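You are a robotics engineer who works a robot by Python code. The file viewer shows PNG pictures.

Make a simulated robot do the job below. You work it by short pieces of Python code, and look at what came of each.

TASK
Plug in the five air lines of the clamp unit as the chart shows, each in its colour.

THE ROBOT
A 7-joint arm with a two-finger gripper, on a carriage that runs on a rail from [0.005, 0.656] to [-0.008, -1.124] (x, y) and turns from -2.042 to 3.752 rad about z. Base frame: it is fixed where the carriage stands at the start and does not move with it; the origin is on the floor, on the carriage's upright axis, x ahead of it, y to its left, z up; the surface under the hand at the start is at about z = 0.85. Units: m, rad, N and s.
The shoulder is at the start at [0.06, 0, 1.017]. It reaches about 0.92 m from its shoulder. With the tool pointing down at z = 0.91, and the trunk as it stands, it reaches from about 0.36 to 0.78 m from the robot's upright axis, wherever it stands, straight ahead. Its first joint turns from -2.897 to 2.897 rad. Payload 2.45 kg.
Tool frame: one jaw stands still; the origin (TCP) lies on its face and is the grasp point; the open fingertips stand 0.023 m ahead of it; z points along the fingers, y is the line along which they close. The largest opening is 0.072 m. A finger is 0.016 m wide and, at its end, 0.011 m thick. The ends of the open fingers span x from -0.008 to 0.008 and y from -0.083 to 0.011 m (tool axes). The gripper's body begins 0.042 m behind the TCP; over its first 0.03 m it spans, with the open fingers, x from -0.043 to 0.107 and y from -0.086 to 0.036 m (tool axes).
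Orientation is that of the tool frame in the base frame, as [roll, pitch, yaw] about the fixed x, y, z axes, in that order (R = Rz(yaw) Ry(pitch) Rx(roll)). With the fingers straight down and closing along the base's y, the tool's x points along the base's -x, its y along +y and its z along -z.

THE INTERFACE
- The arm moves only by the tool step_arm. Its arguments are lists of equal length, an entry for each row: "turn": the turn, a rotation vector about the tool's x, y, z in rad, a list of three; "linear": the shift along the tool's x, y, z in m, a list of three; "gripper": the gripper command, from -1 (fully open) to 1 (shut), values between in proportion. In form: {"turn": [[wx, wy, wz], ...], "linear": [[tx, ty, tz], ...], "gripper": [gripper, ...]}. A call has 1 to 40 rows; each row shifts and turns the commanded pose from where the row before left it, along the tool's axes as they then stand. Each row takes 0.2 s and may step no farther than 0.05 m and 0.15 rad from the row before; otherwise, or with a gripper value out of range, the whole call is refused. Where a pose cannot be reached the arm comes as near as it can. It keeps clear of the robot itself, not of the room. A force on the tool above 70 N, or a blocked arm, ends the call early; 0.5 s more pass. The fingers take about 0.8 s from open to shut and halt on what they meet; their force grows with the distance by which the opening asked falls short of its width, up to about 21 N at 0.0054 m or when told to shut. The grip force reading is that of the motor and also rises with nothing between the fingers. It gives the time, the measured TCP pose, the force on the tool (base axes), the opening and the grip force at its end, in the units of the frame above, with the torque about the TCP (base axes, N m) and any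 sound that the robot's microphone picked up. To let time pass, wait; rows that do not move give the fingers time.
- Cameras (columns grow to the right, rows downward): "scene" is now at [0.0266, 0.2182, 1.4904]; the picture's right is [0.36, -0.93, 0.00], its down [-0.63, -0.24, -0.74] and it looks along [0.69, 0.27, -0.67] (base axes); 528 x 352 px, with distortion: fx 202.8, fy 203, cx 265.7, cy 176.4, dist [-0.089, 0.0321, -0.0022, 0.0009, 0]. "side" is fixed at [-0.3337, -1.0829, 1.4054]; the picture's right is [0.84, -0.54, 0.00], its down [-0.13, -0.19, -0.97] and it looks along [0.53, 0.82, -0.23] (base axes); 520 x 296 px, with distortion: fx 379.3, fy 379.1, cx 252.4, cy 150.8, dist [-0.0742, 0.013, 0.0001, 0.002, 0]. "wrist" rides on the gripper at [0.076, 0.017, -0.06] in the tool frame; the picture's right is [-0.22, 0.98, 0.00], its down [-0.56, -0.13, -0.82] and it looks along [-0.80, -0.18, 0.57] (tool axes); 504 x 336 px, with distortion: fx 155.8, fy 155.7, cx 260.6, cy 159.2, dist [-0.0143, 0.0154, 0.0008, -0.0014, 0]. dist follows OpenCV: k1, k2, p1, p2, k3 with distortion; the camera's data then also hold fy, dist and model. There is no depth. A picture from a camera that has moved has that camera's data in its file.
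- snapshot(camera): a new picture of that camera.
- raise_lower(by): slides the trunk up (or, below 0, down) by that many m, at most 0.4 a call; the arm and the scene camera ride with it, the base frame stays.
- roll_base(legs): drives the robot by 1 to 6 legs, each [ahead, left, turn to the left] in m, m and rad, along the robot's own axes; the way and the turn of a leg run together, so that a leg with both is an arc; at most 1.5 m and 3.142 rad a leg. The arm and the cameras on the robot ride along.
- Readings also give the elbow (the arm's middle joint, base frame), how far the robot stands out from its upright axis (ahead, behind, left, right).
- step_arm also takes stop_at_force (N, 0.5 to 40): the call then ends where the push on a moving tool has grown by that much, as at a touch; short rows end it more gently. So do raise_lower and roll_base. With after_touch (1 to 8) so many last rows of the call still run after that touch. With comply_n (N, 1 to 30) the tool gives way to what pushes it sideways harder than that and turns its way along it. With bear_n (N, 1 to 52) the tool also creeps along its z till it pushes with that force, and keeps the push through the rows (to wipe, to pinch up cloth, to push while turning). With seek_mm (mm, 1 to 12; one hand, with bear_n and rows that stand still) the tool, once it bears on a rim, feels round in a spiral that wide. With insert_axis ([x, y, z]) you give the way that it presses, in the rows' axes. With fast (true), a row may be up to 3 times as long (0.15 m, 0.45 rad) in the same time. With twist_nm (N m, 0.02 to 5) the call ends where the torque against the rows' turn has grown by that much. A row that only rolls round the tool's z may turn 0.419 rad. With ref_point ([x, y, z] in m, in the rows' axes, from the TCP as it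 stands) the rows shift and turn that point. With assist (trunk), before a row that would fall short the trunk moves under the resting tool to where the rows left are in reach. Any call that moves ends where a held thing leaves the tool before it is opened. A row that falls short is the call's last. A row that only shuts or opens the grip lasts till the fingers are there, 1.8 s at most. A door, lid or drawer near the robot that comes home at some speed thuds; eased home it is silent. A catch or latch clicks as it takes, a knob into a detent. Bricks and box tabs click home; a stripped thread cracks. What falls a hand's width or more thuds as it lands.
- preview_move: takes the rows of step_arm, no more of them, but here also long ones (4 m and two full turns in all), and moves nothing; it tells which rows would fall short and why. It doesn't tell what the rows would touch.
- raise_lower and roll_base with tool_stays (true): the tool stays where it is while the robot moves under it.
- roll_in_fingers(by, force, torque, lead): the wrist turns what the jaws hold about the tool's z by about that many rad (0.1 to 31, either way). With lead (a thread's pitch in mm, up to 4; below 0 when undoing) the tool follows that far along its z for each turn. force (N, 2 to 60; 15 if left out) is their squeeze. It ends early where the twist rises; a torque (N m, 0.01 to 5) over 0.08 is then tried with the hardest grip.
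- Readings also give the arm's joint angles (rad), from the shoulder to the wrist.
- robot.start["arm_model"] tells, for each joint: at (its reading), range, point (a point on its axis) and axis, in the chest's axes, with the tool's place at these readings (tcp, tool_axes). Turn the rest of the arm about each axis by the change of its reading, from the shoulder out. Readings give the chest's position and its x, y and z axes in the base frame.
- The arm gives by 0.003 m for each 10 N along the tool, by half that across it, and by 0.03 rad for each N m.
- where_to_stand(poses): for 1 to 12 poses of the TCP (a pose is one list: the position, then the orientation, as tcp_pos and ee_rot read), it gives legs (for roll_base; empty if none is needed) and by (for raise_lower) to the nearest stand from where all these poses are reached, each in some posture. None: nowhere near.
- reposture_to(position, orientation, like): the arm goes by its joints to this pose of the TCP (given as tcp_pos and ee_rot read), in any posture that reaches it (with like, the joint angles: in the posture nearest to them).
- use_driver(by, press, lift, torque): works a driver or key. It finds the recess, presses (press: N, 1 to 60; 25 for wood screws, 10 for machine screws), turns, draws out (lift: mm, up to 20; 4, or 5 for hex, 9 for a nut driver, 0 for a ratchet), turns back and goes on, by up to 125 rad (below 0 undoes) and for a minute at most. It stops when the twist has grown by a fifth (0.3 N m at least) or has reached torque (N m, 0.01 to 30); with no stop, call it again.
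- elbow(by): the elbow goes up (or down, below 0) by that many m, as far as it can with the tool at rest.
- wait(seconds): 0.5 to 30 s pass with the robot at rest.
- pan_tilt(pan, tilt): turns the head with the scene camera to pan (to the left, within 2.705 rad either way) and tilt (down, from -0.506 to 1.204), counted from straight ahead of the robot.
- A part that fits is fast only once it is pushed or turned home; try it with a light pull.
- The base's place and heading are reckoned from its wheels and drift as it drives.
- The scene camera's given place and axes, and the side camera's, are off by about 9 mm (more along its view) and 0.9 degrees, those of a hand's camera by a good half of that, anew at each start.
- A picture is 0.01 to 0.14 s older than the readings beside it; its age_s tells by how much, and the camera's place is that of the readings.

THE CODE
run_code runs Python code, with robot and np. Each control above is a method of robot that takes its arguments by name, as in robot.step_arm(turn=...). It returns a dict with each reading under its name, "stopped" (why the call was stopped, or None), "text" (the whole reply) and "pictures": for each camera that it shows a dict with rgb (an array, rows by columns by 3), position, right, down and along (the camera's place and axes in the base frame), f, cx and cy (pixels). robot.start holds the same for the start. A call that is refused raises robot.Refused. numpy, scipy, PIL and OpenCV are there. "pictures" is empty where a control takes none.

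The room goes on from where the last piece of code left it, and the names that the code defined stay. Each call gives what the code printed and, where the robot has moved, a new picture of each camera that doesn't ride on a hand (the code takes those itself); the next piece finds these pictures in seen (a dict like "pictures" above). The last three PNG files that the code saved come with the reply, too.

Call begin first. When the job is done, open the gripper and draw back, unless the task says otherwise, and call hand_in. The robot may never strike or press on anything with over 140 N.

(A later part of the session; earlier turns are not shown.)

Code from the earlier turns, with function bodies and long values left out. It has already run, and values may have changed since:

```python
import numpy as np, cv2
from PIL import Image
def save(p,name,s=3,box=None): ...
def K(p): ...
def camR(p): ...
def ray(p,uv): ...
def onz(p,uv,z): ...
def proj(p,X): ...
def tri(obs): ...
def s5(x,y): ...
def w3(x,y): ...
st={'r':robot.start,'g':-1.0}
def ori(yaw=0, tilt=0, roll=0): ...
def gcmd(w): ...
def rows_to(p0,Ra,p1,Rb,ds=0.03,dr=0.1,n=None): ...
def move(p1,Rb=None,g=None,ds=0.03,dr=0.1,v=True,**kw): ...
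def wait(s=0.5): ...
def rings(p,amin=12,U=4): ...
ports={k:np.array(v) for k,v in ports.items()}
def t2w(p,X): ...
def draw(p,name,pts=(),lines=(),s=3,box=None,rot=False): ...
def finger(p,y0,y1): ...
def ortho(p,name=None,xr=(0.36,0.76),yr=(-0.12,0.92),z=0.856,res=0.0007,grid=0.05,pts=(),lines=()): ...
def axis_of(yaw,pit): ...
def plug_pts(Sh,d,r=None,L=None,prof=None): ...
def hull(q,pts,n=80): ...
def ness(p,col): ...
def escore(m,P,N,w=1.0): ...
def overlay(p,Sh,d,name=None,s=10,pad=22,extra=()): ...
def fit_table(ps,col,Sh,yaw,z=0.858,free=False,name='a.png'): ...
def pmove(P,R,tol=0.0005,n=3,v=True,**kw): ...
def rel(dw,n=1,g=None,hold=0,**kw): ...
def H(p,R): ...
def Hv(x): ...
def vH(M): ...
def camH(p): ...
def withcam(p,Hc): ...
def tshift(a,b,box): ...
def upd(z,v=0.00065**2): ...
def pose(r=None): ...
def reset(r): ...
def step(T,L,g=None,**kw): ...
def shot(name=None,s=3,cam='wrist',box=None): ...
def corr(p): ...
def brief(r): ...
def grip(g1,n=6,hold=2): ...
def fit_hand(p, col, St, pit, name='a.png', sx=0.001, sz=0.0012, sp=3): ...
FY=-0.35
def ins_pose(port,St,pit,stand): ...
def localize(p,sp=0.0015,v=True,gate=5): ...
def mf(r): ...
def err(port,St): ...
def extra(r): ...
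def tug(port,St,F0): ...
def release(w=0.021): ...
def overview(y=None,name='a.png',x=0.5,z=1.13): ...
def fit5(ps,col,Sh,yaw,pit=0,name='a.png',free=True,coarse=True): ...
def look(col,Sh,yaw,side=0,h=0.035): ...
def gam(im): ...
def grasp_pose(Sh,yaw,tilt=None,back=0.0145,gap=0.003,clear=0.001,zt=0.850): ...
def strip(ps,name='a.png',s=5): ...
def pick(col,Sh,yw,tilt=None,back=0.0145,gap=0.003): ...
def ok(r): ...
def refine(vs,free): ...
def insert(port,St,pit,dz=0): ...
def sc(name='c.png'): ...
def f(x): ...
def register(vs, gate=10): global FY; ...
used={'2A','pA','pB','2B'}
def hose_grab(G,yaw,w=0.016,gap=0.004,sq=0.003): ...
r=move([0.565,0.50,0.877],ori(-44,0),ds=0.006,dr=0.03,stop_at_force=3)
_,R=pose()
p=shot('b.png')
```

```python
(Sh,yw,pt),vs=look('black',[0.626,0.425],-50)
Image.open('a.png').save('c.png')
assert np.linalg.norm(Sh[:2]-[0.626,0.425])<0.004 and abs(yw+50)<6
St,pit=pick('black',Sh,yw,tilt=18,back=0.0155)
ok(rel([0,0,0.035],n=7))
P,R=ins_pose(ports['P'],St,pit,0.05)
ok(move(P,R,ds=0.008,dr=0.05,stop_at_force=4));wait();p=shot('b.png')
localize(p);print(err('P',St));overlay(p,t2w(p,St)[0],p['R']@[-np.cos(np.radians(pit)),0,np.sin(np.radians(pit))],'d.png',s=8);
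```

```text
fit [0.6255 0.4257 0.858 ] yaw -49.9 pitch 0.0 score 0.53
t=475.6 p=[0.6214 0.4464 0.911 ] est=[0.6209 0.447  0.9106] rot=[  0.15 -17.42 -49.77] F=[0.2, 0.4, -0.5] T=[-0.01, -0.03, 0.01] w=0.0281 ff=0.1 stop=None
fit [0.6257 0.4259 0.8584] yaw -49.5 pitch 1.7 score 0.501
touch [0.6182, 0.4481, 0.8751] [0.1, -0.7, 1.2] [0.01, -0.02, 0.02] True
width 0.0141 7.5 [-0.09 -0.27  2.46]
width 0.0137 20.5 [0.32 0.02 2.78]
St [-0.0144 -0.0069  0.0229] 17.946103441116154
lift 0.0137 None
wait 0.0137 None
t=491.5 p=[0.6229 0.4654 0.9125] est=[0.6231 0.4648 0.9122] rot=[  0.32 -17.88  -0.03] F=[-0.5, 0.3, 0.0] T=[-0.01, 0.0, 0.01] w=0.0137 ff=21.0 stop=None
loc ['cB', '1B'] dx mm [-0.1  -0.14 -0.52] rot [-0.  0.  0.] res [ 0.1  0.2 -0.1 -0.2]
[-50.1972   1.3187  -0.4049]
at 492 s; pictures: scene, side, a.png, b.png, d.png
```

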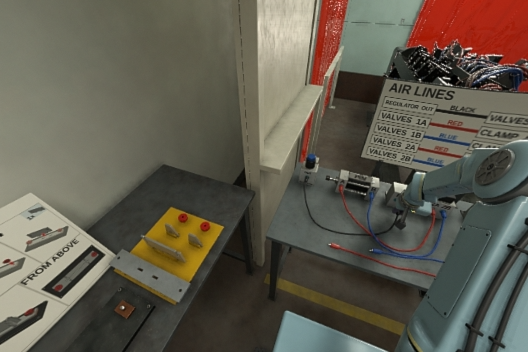

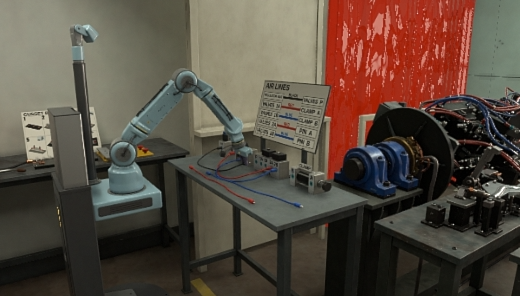

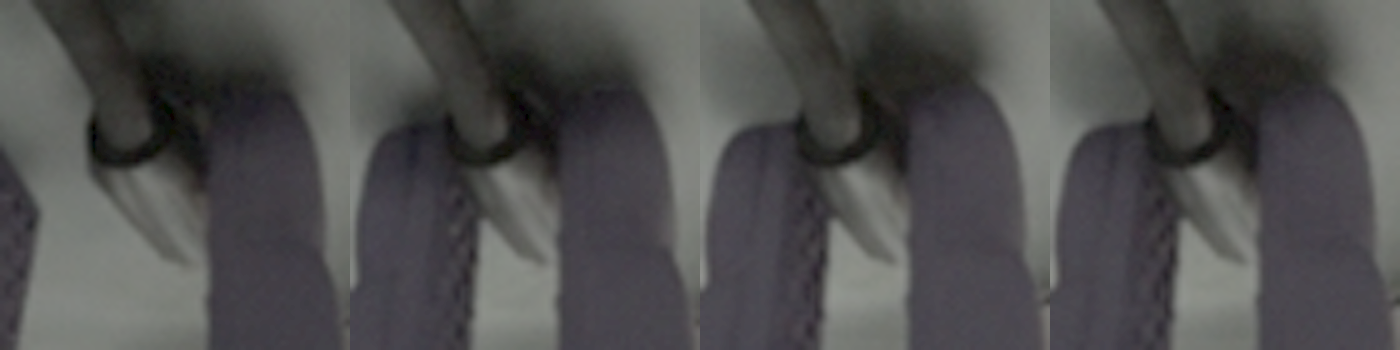

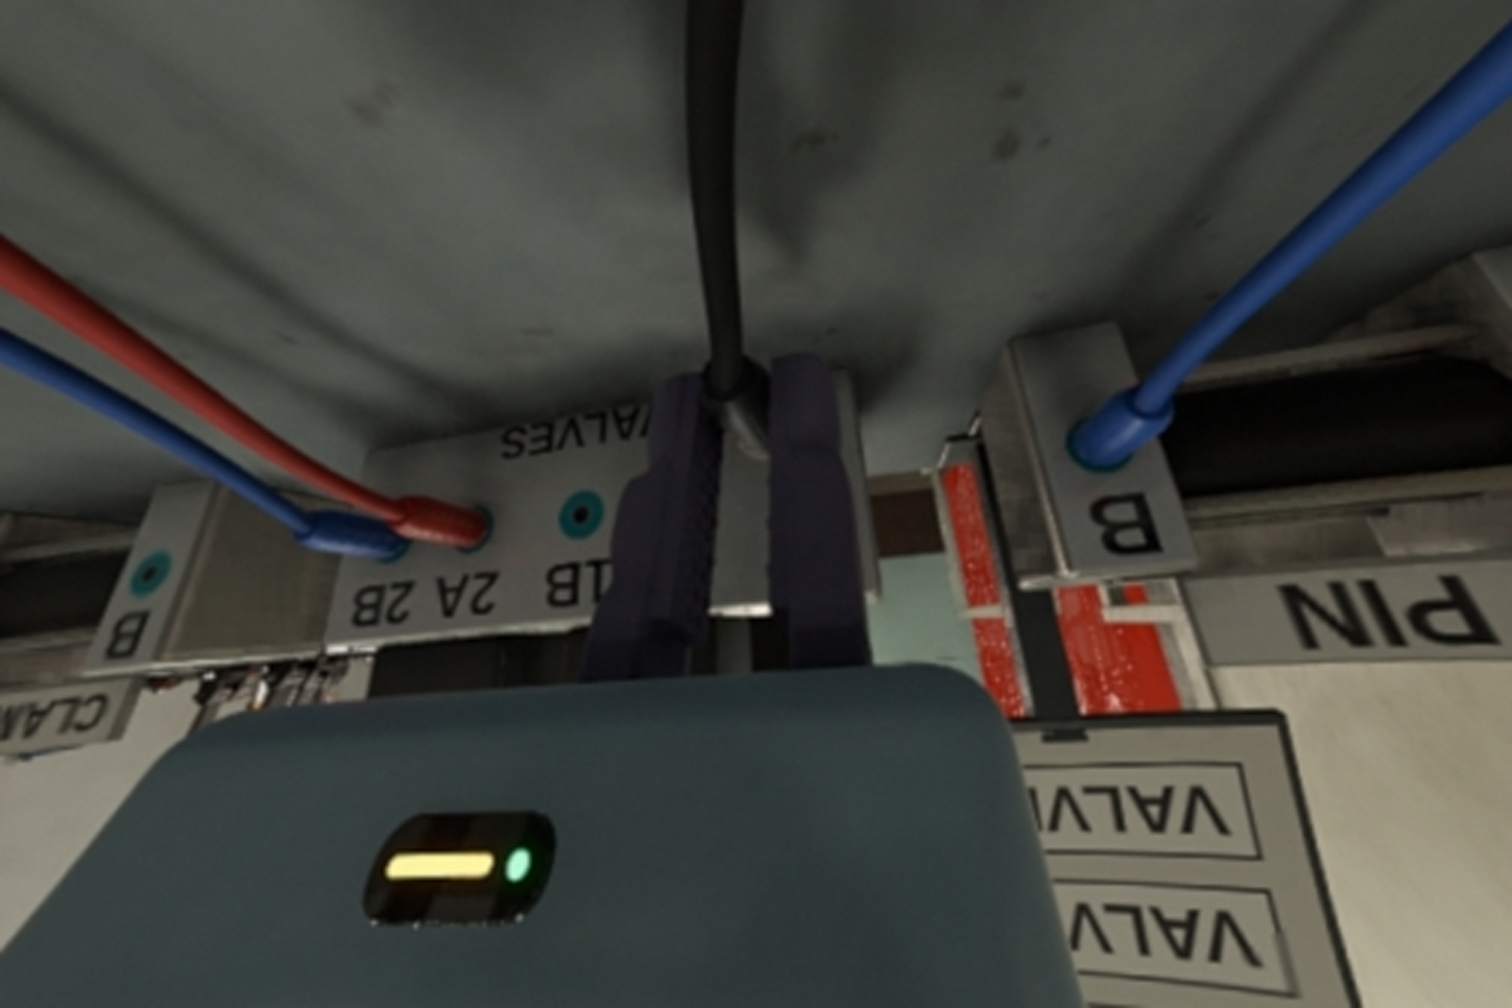

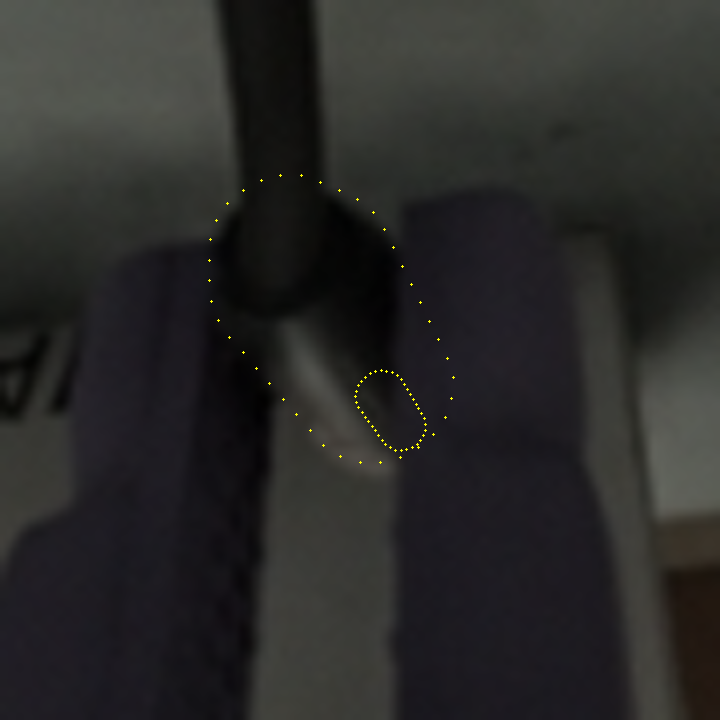

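```python
def adj(St,pit,fw,up):
    a=np.radians(pit);return St+fw*np.array([-np.cos(a),0,np.sin(a)])-up*np.array([np.sin(a),0,np.cos(a)])
St=adj(St,pit,0.0015,0.0005)
snap,F0=insert('P',St,pit,0.0);print(snap,st['r']['ft_torque'])
if snap:
    tug('P',St,F0);release();used.add('P');wait();shot('b.png');p=overview(0.5)
```

```text
loc ['cB', '1B'] dx mm [-0.73  0.03 -0.54] rot [-0.4  0.   0. ] res [ 0.   0.8 -0.  -0.5]
[-22.9   0.1  -0.8]
loc ['1B'] dx mm [0.37 0.24 0.42] rot [-0. -0.  0.] res [0.  0.1]
[-17.6  -0.    1. ]
loc ['1B'] dx mm [-0.09 -0.01 -0.22] rot [ 0.  0. -0.] res [-0. -0.]
start [-14.3  -0.2  -0.2] [-0.25  0.   -0.17]
0 [-13.1   0.2  -0.3] [ 0.13 -0.14  0.  ] {}
1 [-11.7   0.   -0.2] [-0.56  0.47  0.5 ] {}
2 [-10.2   0.2   0.2] [-0.33  1.55  1.28] {}
3 [-9.8  0.9  0.3] [-2.73  1.48  1.86] {}
4 [-8.9  1.1  0.4] [-3.93  1.55  2.42] {}
5 [-7.9  1.4  0.6] [-3.89  1.55  2.17] {}
6 [-6.9  1.5  0.6] [-6.57  1.09  2.41] {}
7 [-6.5  1.6  0.5] [-8.47  0.87  4.5 ] {}
8 [-4.5  0.2  0.2] [-10.74   1.51   5.07] {}
9 [-3.7  0.2  0.2] [-13.56   1.4    5.18] {}
10 [-0.5  0.2  0.1] [-9.84  2.12  4.67] {'heard': 'snap'}
11 [-0.2  0.4  0.2] [-12.57   1.68   4.53] {}
12 [0.2 0.1 0. ] [-16.65   3.43   5.35] {}
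True [0.04, 0.16, -0.1]
tug 5 [5.16 1.64 2.61] [-0.1  0.3  0.1] {}
[2.73 1.19 2.96]
t=518.2 p=[0.6336 0.4663 0.9809] est=[0.6337 0.4663 0.9807] rot=[ -0.03 -17.88   0.15] F=[0.3, 0.3, 0.0] T=[-0.02, -0.04, 0.0] w=0.0206 ff=0.0 stop=None
t=520.5 p=[0.5009 0.5008 1.1314] est=[0.5005 0.5005 1.1308] rot=[-0.03 19.94  0.03] F=[-0.4, 0.2, -0.6] T=[0.0, -0.01, -0.01] w=0.0717 ff=0.1 stop=None
at 521 s; pictures: scene, side, b.png, a.png
```

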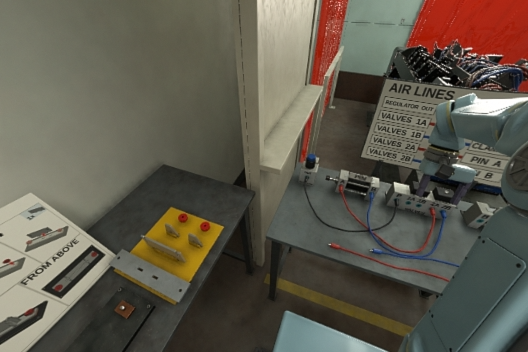

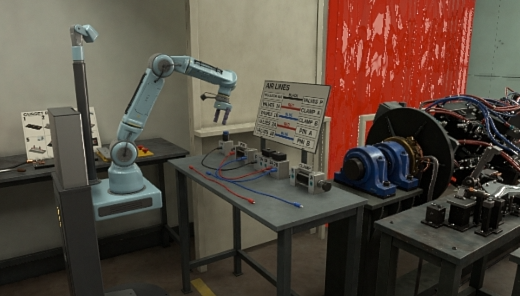

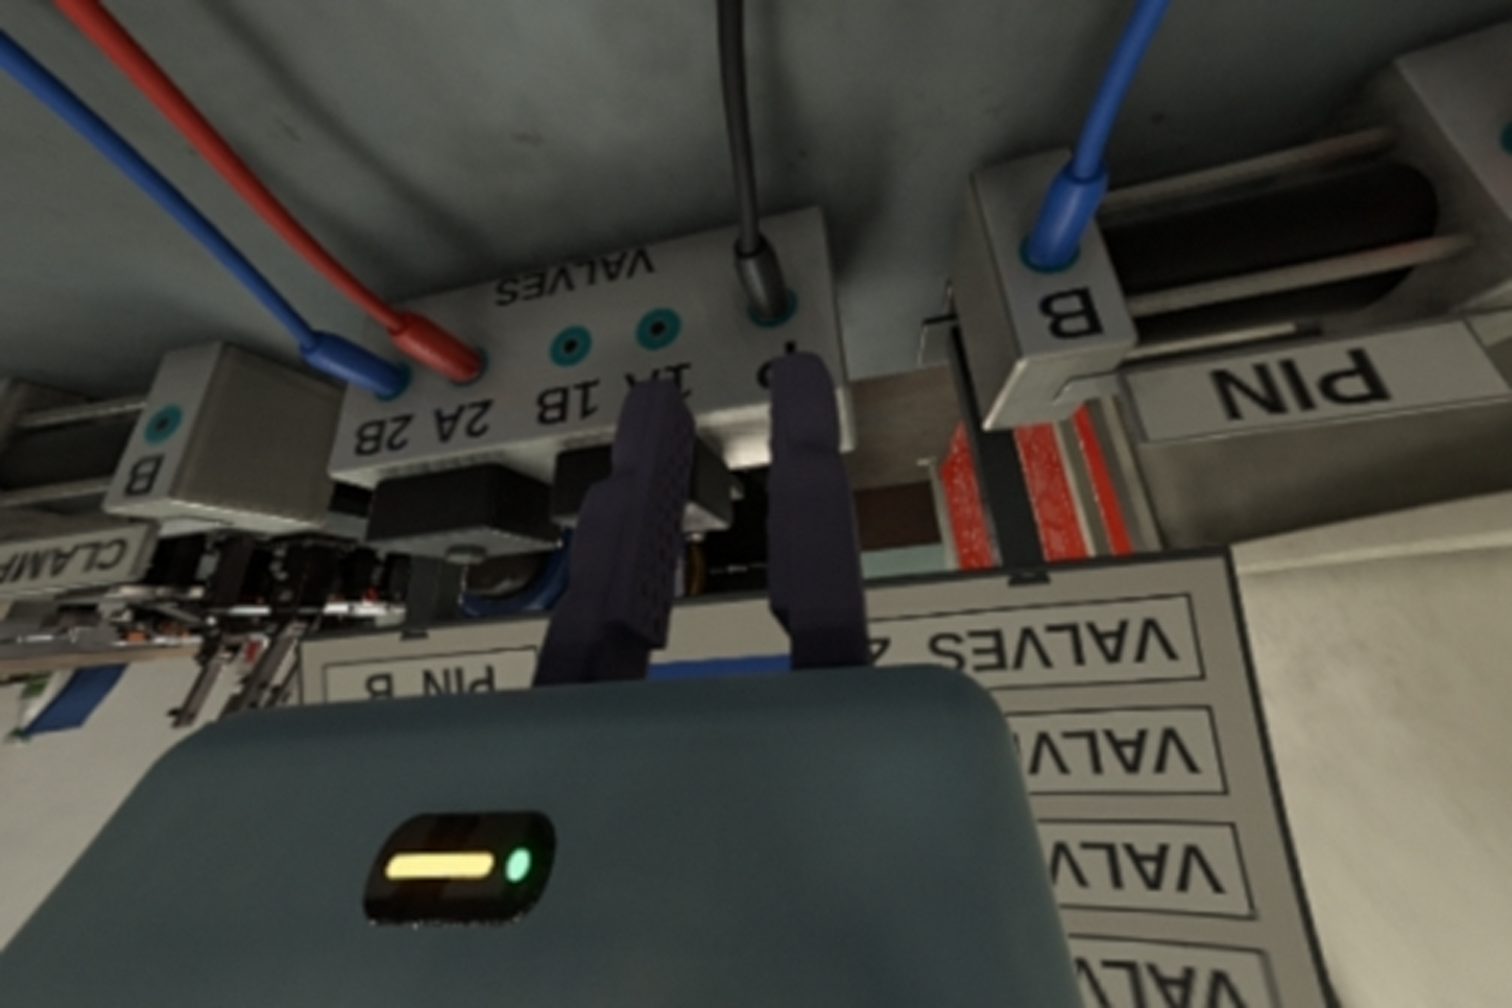

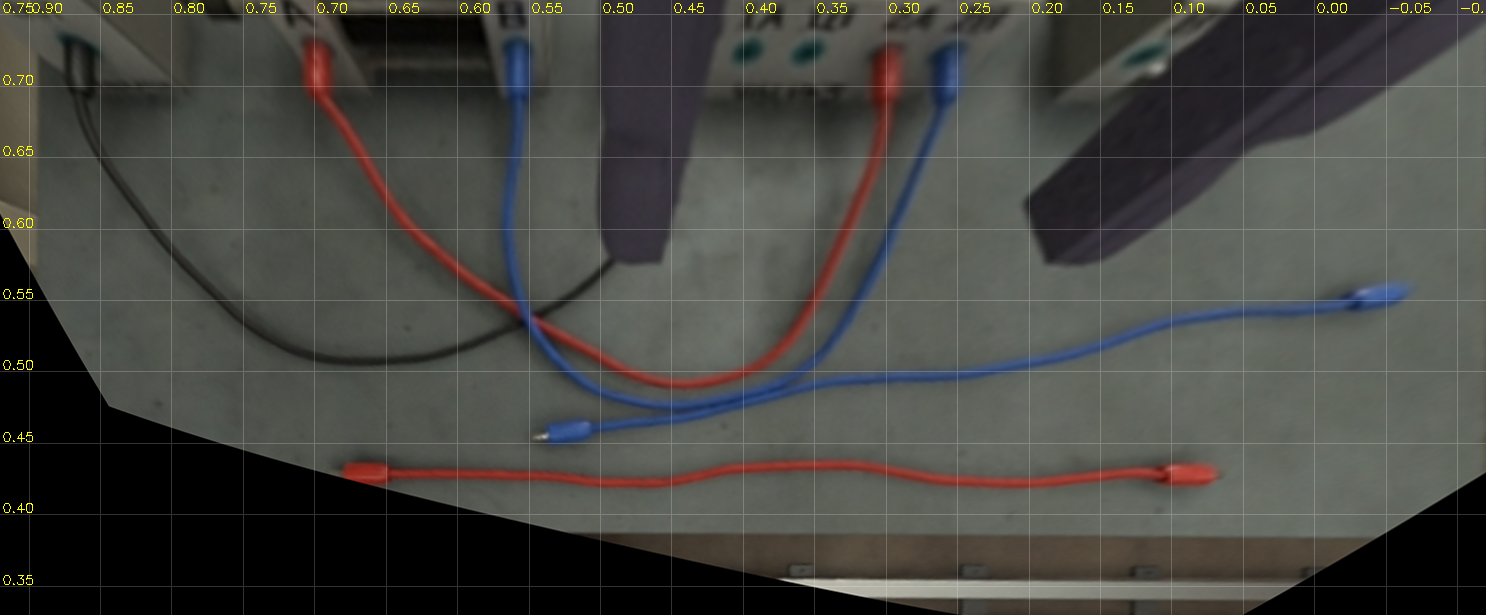

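```python
move([0.5,0.55,1.08],ori(0,0))
r=reset(robot.roll_base(legs=[[0,-0.27,0]]));print(brief(r),r['robot x, y, heading'])
vs=[]
for P_,O in [([0.60,0.10,0.97],(0,10)),([0.60,0.23,0.97],(0,15)),([0.60,0.35,0.97],(0,10)),([0.60,0.45,0.97],(0,10))]:
    move(P_,ori(*O),v=False);wait();vs.append(shot())
register(vs);print({k:ports[k] for k in('cA','cB','1A','1B')},FY)
move([0.50,0.50,1.0],ori(60,5))
(Sh,yw,pt),vs=look('blue',[0.455,0.536],98)
```

```text
t=522.1 p=[0.4987 0.5489 1.08  ] est=[0.4992 0.5493 1.08  ] rot=[ 0.03  0.   -0.03] F=[0.0, -0.8, 0.2] T=[0.0, -0.02, 0.04] w=0.0717 ff=0.0 stop=None
t=524.3 p=[0.4975 0.2748 1.0802] est=[0.4975 0.2748 1.0802] rot=[ 0.03  0.11 -0.49] F=[1.0, 0.7, -0.1] T=[0.04, 0.04, 0.02] w=0.0717 ff=0.1 stop=None [0.0038, 0.2795, -0.008]
register 11 ['cA', 'cB', 'cB', '1B', '1A', 'cA', '1B', '1A', 'cB', '1B', '1A'] [-0.0001  0.0001  0.001   0.0012] rms 0.3162212702764095
{'cA': array([0.6925, 0.0377, 0.8941]), 'cB': array([0.692 , 0.1634, 0.8948]), '1A': array([0.6936, 0.411 , 0.8952]), '1B': array([0.6936, 0.373 , 0.8949])} -0.2877398017664401
t=535.7 p=[0.5014 0.4992 1.0009] est=[0.5009 0.4995 1.0006] rot=[ 0.26 -4.93 59.56] F=[0.2, 0.0, -0.4] T=[0.03, 0.04, -0.02] w=0.0717 ff=0.1 stop=None
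fit [0.4543 0.5375 0.858 ] yaw 97.3 pitch 0.0 score 0.541
t=540.0 p=[0.4468 0.5175 0.9103] est=[0.4467 0.517  0.9103] rot=[ -0.09 -17.02  97.21] F=[0.1, 0.2, -0.7] T=[0.01, -0.01, -0.01] w=0.0275 ff=0.1 stop=None
fit [0.4543 0.5376 0.8572] yaw 98.3 pitch 0.4 score 0.495
at 541 s; pictures: scene, side, b.png, a.png
```

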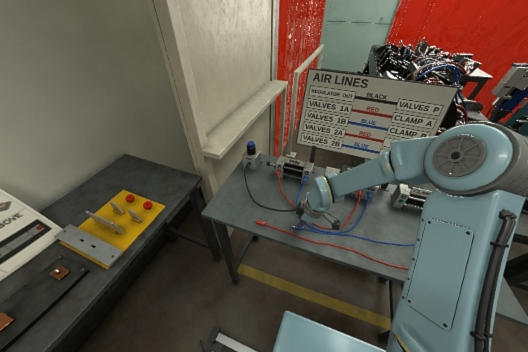

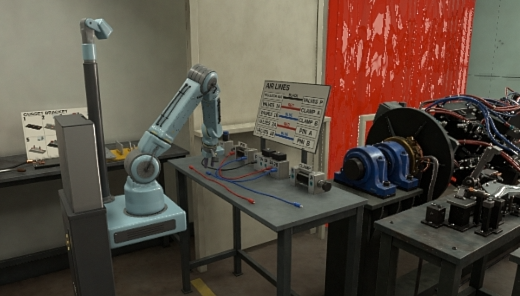

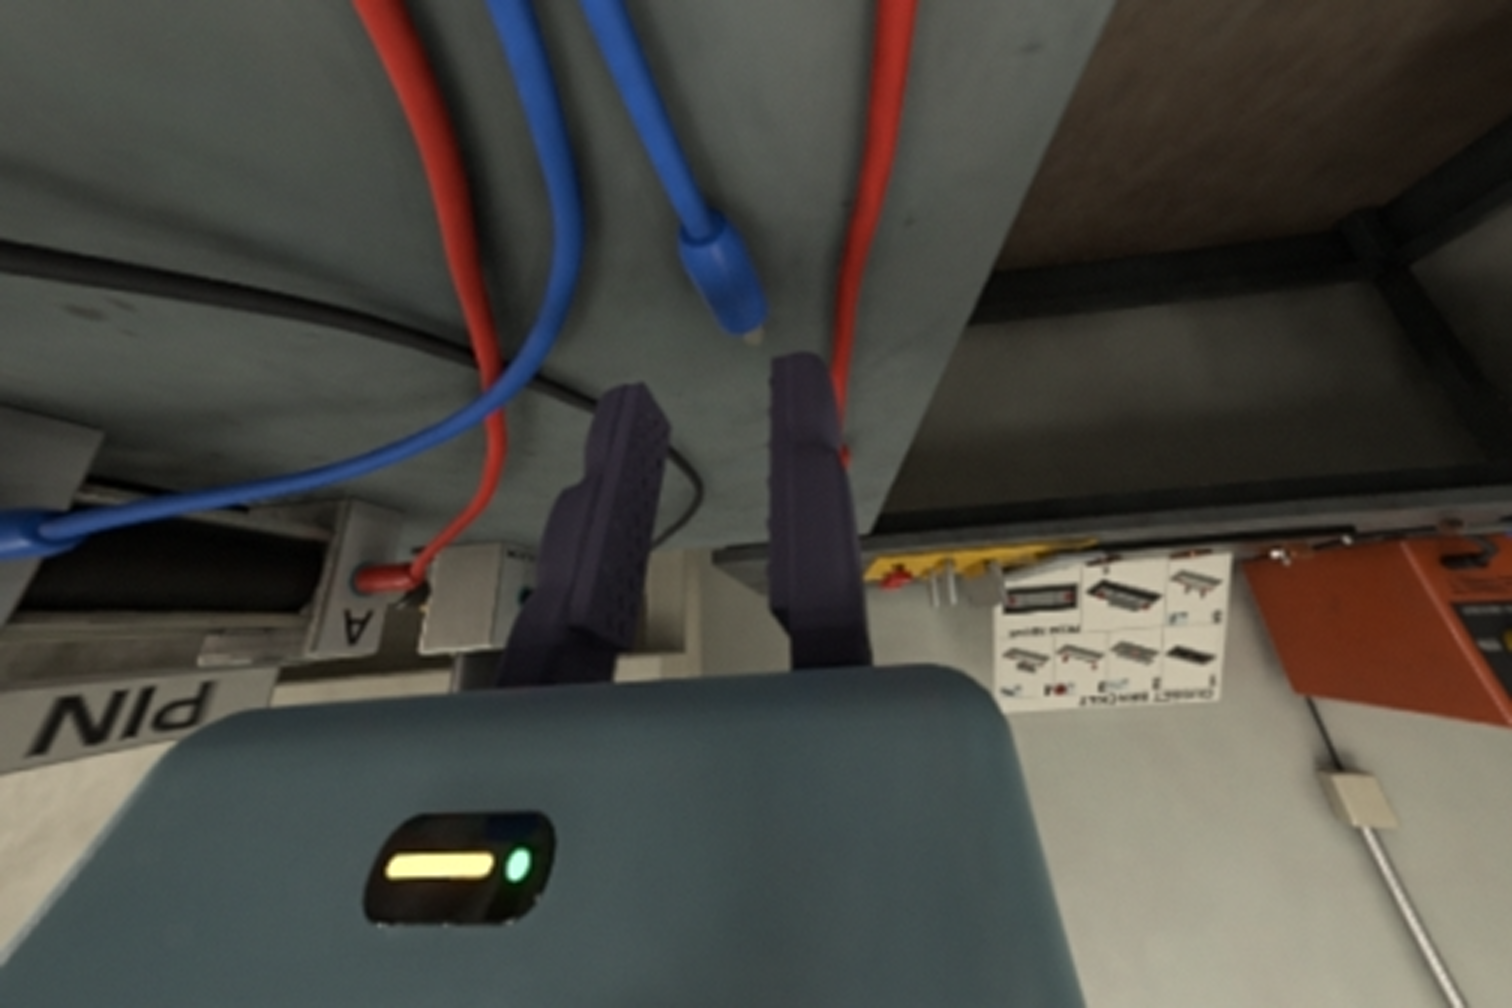

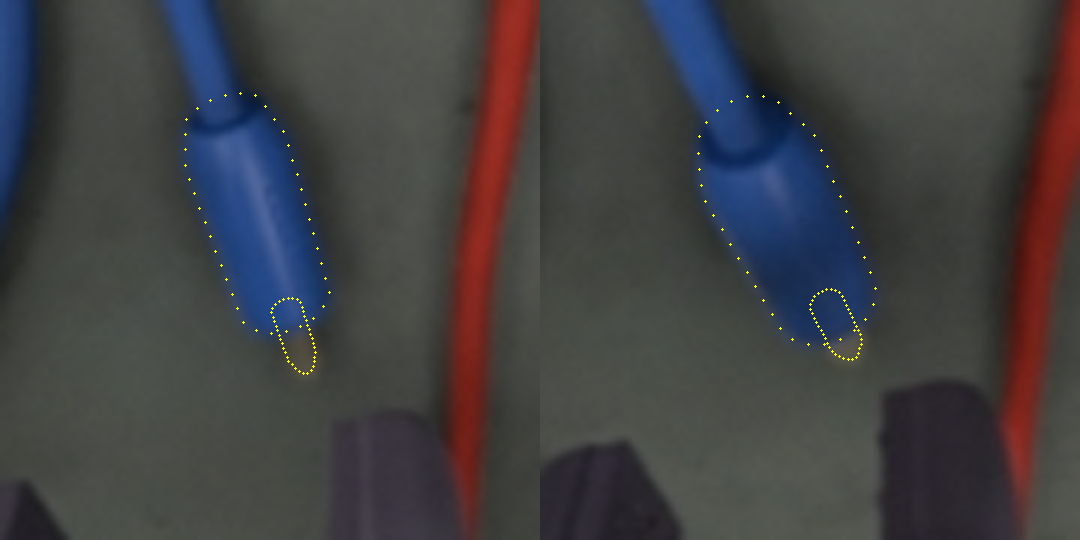

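```python
grip(gcmd(0.023),2,3)
St,pit=pick('blue',Sh,yw,tilt=18,back=0.0155)
ok(rel([-0.008,0.015,0.04],n=8))
ok(move([0.48,0.50,0.96],ori(70,pit),ds=0.01,dr=0.05))
ok(move([0.57,0.42,0.96],ori(20,pit),ds=0.01,dr=0.05))
P,R=ins_pose(ports['1B'],St,pit,0.06)
ok(move(P+[0,0,0.015],R,ds=0.01,dr=0.05));ok(move(P,R,ds=0.008,stop_at_force=4));wait();p=shot('b.png')
localize(p);print(err('1B',St));fit_hand(p,'blue',St,pit,name='c.png')
```

```text
touch [0.4482, 0.5158, 0.8738] [0.4, 0.6, 0.4] [0.02, -0.03, 0.0] True
width 0.0141 8.8 [-0.05  0.14  0.3 ]
width 0.0135 20.9 [0.06 0.54 3.06]
St [-0.0145 -0.0067  0.023 ] 18.14727499402312
lift 0.0135 None
wait 0.0135 None
t=556.5 p=[0.4791 0.5016 0.9591] est=[0.4795 0.501  0.9595] rot=[ -0.03 -18.11  70.05] F=[-0.3, 0.7, -0.8] T=[0.02, -0.02, -0.03] w=0.0135 ff=21.2 stop=None
t=560.7 p=[0.5721 0.4187 0.9611] est=[0.5714 0.4192 0.9607] rot=[ -0.15 -18.16  20.03] F=[-0.5, -0.1, -0.3] T=[-0.01, 0.04, -0.03] w=0.0135 ff=21.0 stop=None
t=562.7 p=[0.6129 0.3797 0.9272] est=[0.6128 0.3799 0.9272] rot=[  0.09 -17.99  -0.09] F=[0.7, -0.2, -0.3] T=[-0.01, -0.02, -0.01] w=0.0135 ff=20.4 stop=None
t=563.8 p=[0.6129 0.3802 0.9136] est=[0.6128 0.3802 0.9129] rot=[  0.15 -18.11  -0.44] F=[-0.8, 0.4, -0.5] T=[0.03, -0.01, 0.01] w=0.0135 ff=21.2 stop=None
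loc ['cB', '1A'] dx mm [-0.28 -0.23  0.08] rot [-0.2  0.   0. ] res [-0.   0.4 -0.  -0.2]
[-60.1653  -0.0014   0.117 ]
hand fit [-0.0138 -0.0067  0.0218] pit 18.2 [-1.0832 -0.9341  0.0417] 0.195
at 564 s; pictures: scene, side, a.png, b.png, c.png
```

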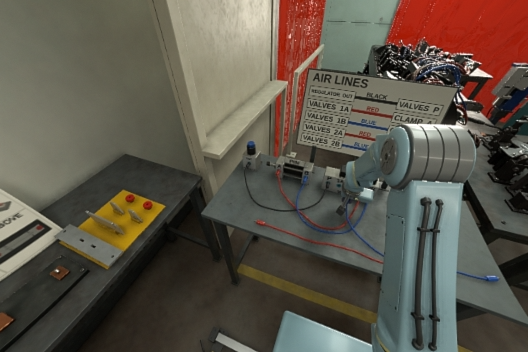

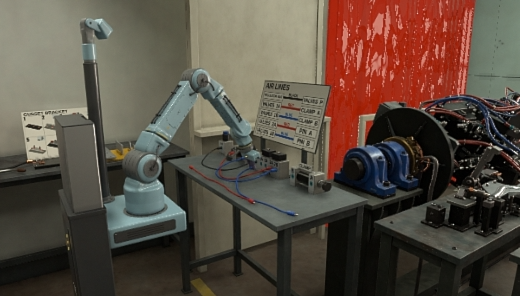

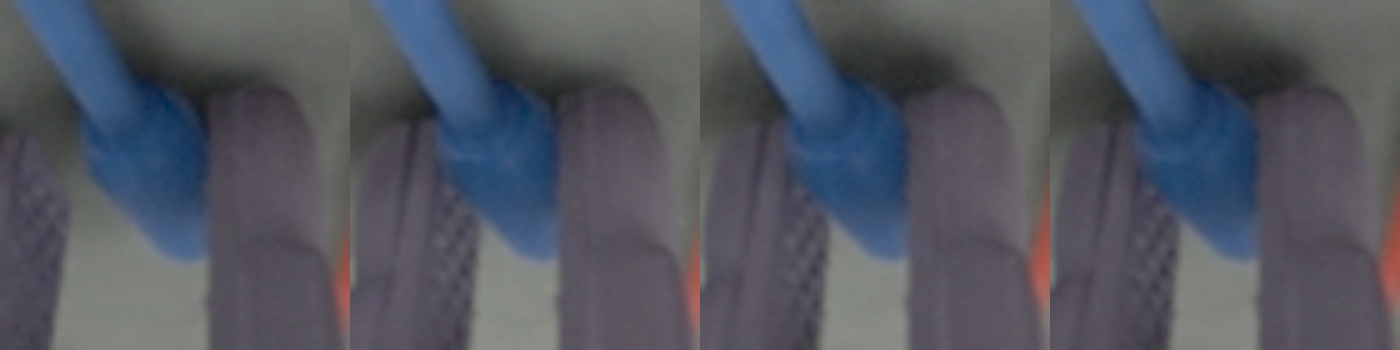

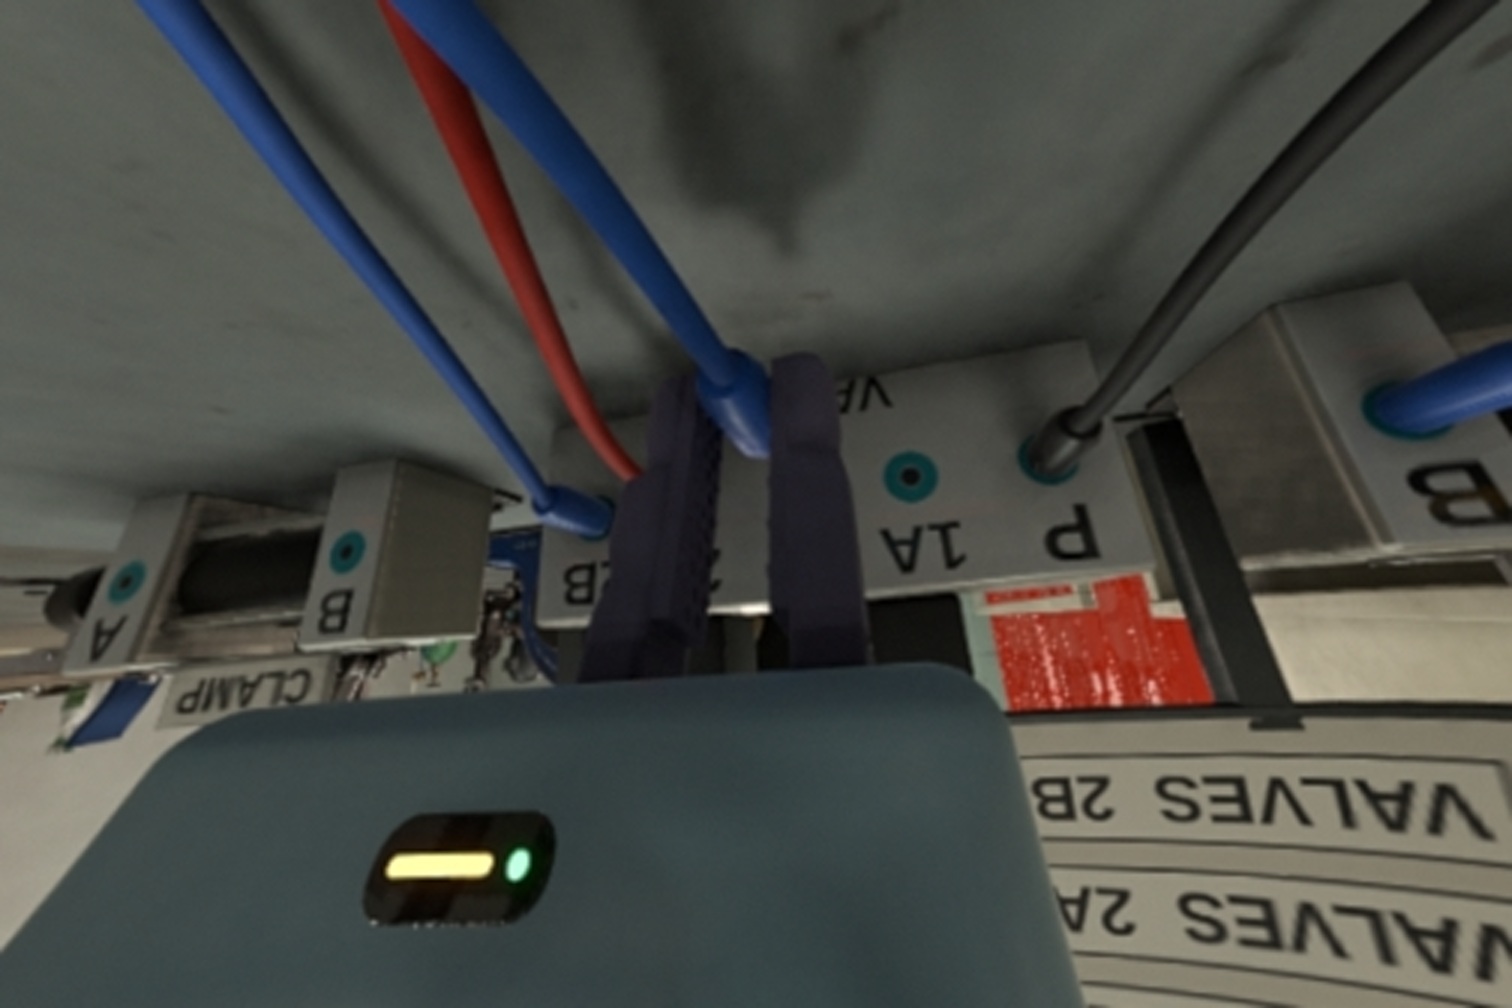

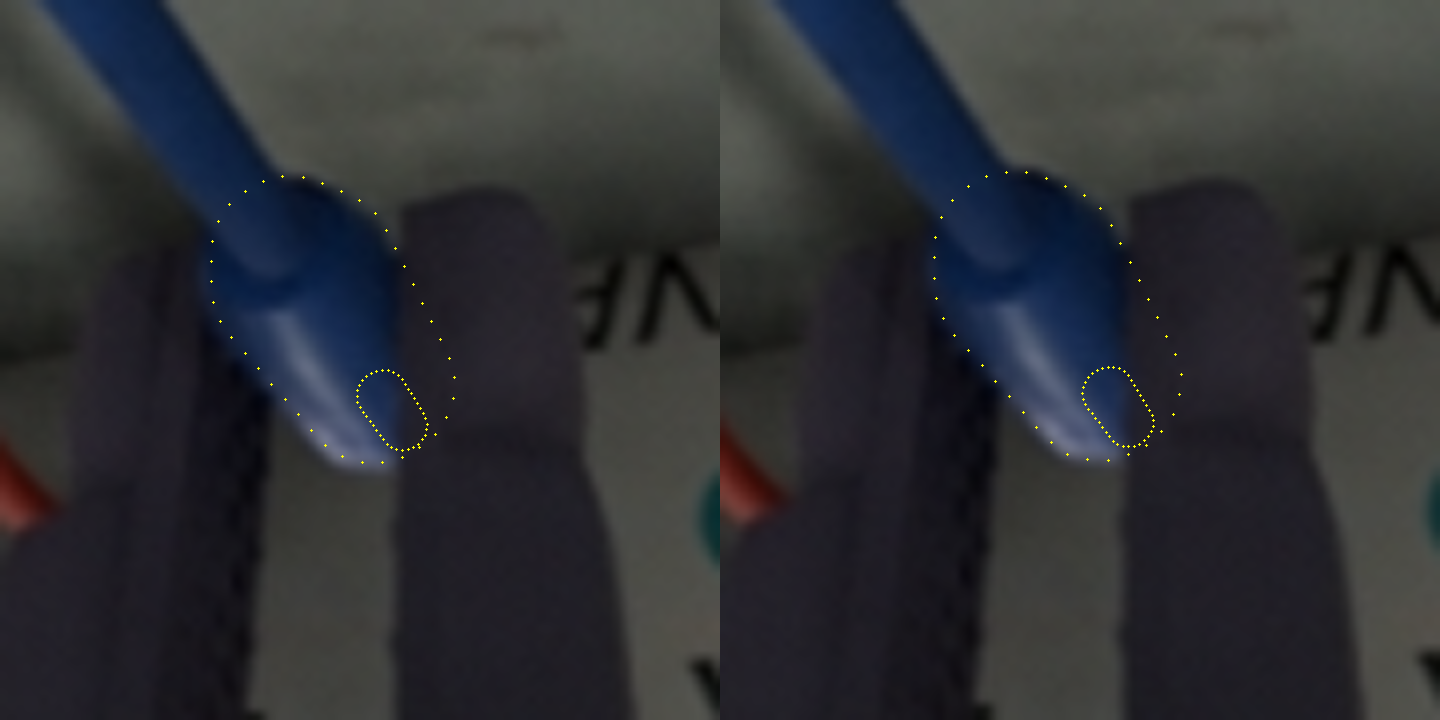

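```python
St=adj(St,pit,0.0,0.0002)
snap,F0=insert('1B',St,pit,0.0);print(snap,st['r']['ft_torque'])
if snap:
    tug('1B',St,F0);release();used.add('1B');wait();shot('b.png')
    move([0.52,0.12,1.13],ori(-10,-20),g=-1);wait();p=shot();ortho(p,'a.png',xr=(0.33,0.76),yr=(-0.25,0.75))
```

```text
loc ['cB', '1A'] dx mm [ 0.68  0.33 -0.63] rot [0.3 0.  0. ] res [ 0.1 -0.3  0.   0.1]
[-22.2   0.7  -1.1]
loc ['cB', '1A'] dx mm [ 0.02  0.67 -0.01] rot [-0.5  0.   0.2] res [ 0.1  0.6  0.  -0.3]
[-18.3   1.1  -0.1]
loc ['cB', '1A'] dx mm [ 0.23 -0.55  0.61] rot [-0.4 -0.   0.1] res [ 0.1  0.5 -0.1 -0.2]
start [-14.5  -0.6   0.8] [-0.09  0.02 -0.77]
0 [-13.3  -1.2   0.8] [ 0.04 -0.28  0.61] {}
1 [-11.8  -0.6   0.8] [0.02 0.01 0.43] {}
2 [-10.6   0.2   0.2] [-1.43  2.57 -0.83] {}
3 [-9.6  0.2  0.2] [-2.77  2.64  0.73] {}
4 [-8.5  0.2  0.1] [-4.06  2.47  1.04] {}
5 [-7.   0.2  0.1] [-3.28  3.68  1.3 ] {}
6 [-6.3  0.2  0.1] [-5.57  4.66  1.54] {}
7 [-5.4  0.2  0.2] [-8.47  3.48  1.42] {}
8 [-5.1  0.2  0.2] [-9.92  3.55  1.59] {}
9 [-4.4  0.2  0.2] [-12.44   2.16   1.83] {}
10 [-1.9  0.2  0.2] [-9.6   1.89  1.54] {'heard': 'snap'}
11 [-0.9  0.2  0.2] [-9.77  2.47  1.53] {}
12 [-0.3  0.2  0.2] [-14.34   2.     1.77] {}
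True [0.06, 0.19, -0.09]
tug 5 [4.18 3.99 0.74] [-0.1  0.2 -0. ] {}
[3.16 3.29 0.86]
t=591.1 p=[0.6338 0.381  0.9807] est=[0.6338 0.3813 0.9815] rot=[  0.09 -18.33  -0.32] F=[-0.5, -0.5, -1.0] T=[-0.03, -0.01, 0.03] w=0.0213 ff=0.0 stop=None
t=594.3 p=[0.5186 0.1198 1.1349] est=[0.5186 0.1198 1.1349] rot=[ -0.38  20.11 -10.12] F=[-0.1, -0.2, 0.3] T=[-0.04, -0.03, 0.01] w=0.0714 ff=0.1 stop=None
at 595 s; pictures: scene, side, b.png, a.png
```

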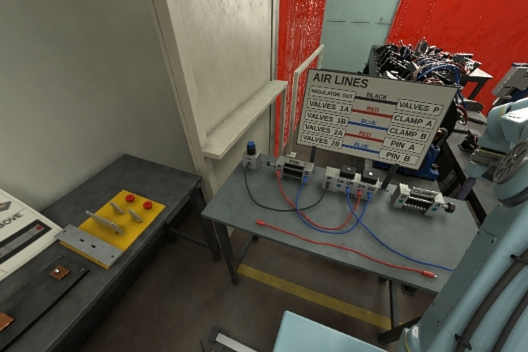

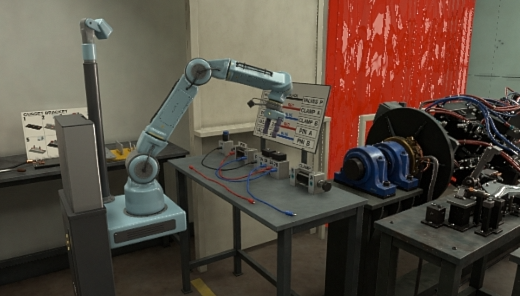

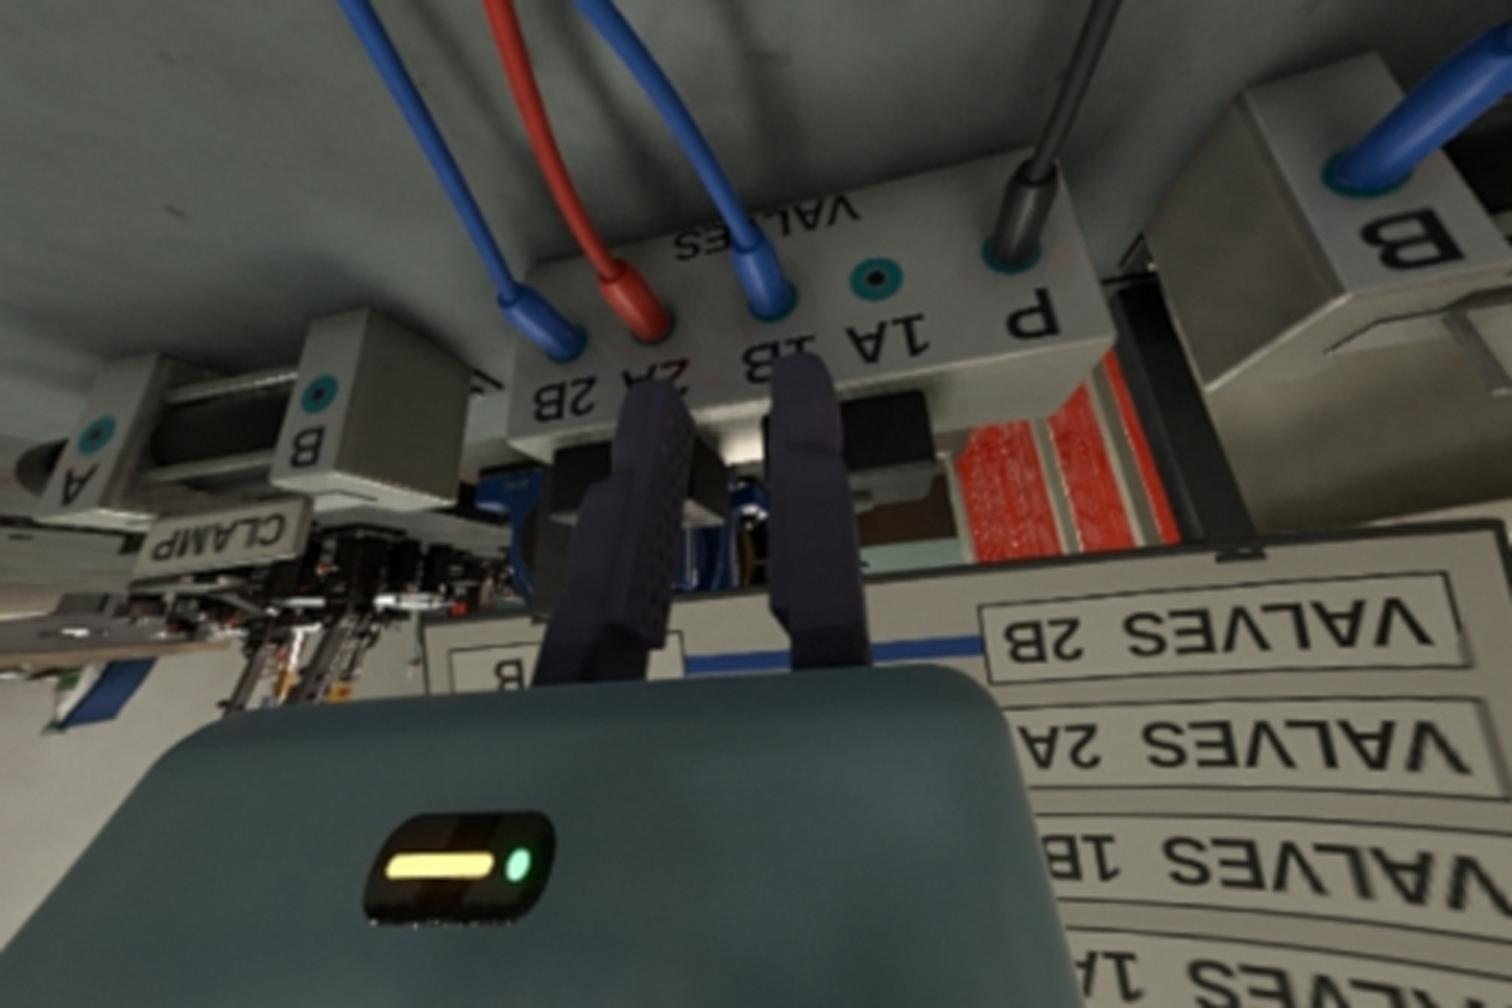

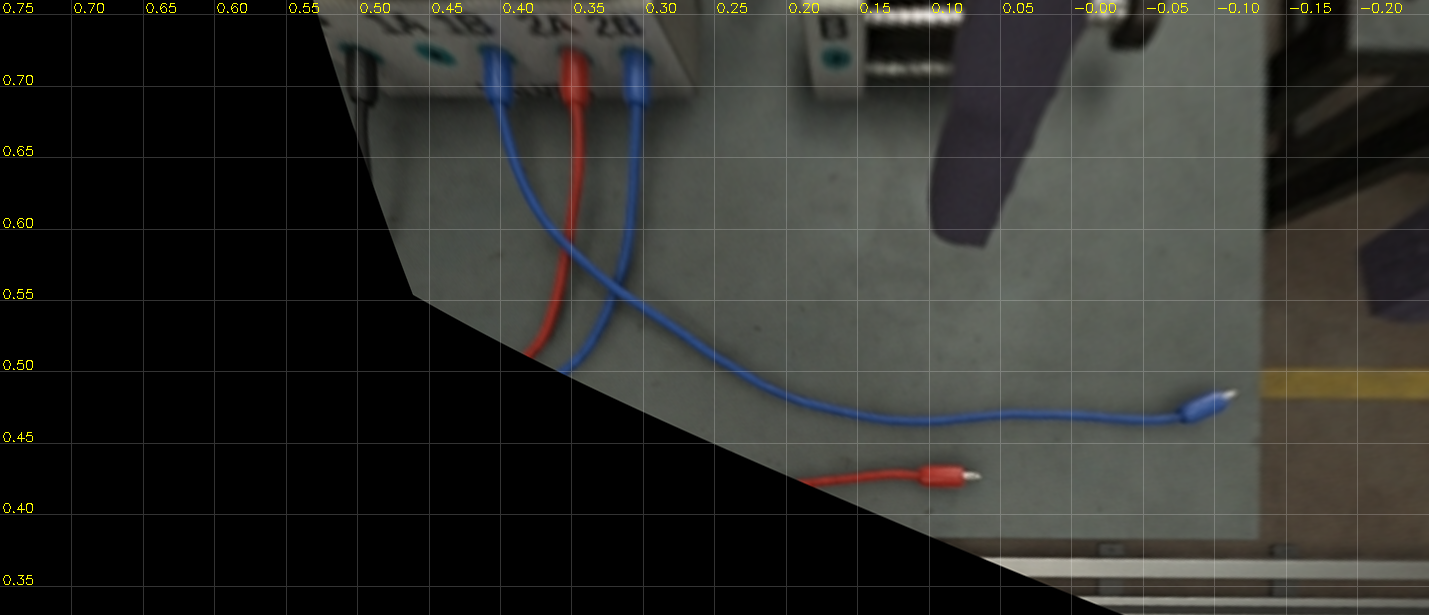

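```python
(Sh,yw,pt),vs=look('blue',[0.481,-0.105],-68)
print([round(x,2) for x in st['r']['joint angles']])
```

```text
fit [ 0.4805 -0.102   0.858 ] yaw -66.0 pitch 0.0 score 0.461
t=599.8 p=[ 0.4805 -0.0791  0.9119] est=[ 0.4812 -0.0794  0.9111] rot=[  0.03 -17.42 -66.33] F=[-0.8, 0.6, 0.2] T=[0.03, -0.02, 0.03] w=0.0277 ff=0.0 stop=None
fit [ 0.4811 -0.102   0.8577] yaw -65.7 pitch -0.5 score 0.41
[0.34, 0.69, -0.45, 1.84, 0.23, 0.47, 0.07]
at 600 s; pictures: scene, side, b.png, a.png
```

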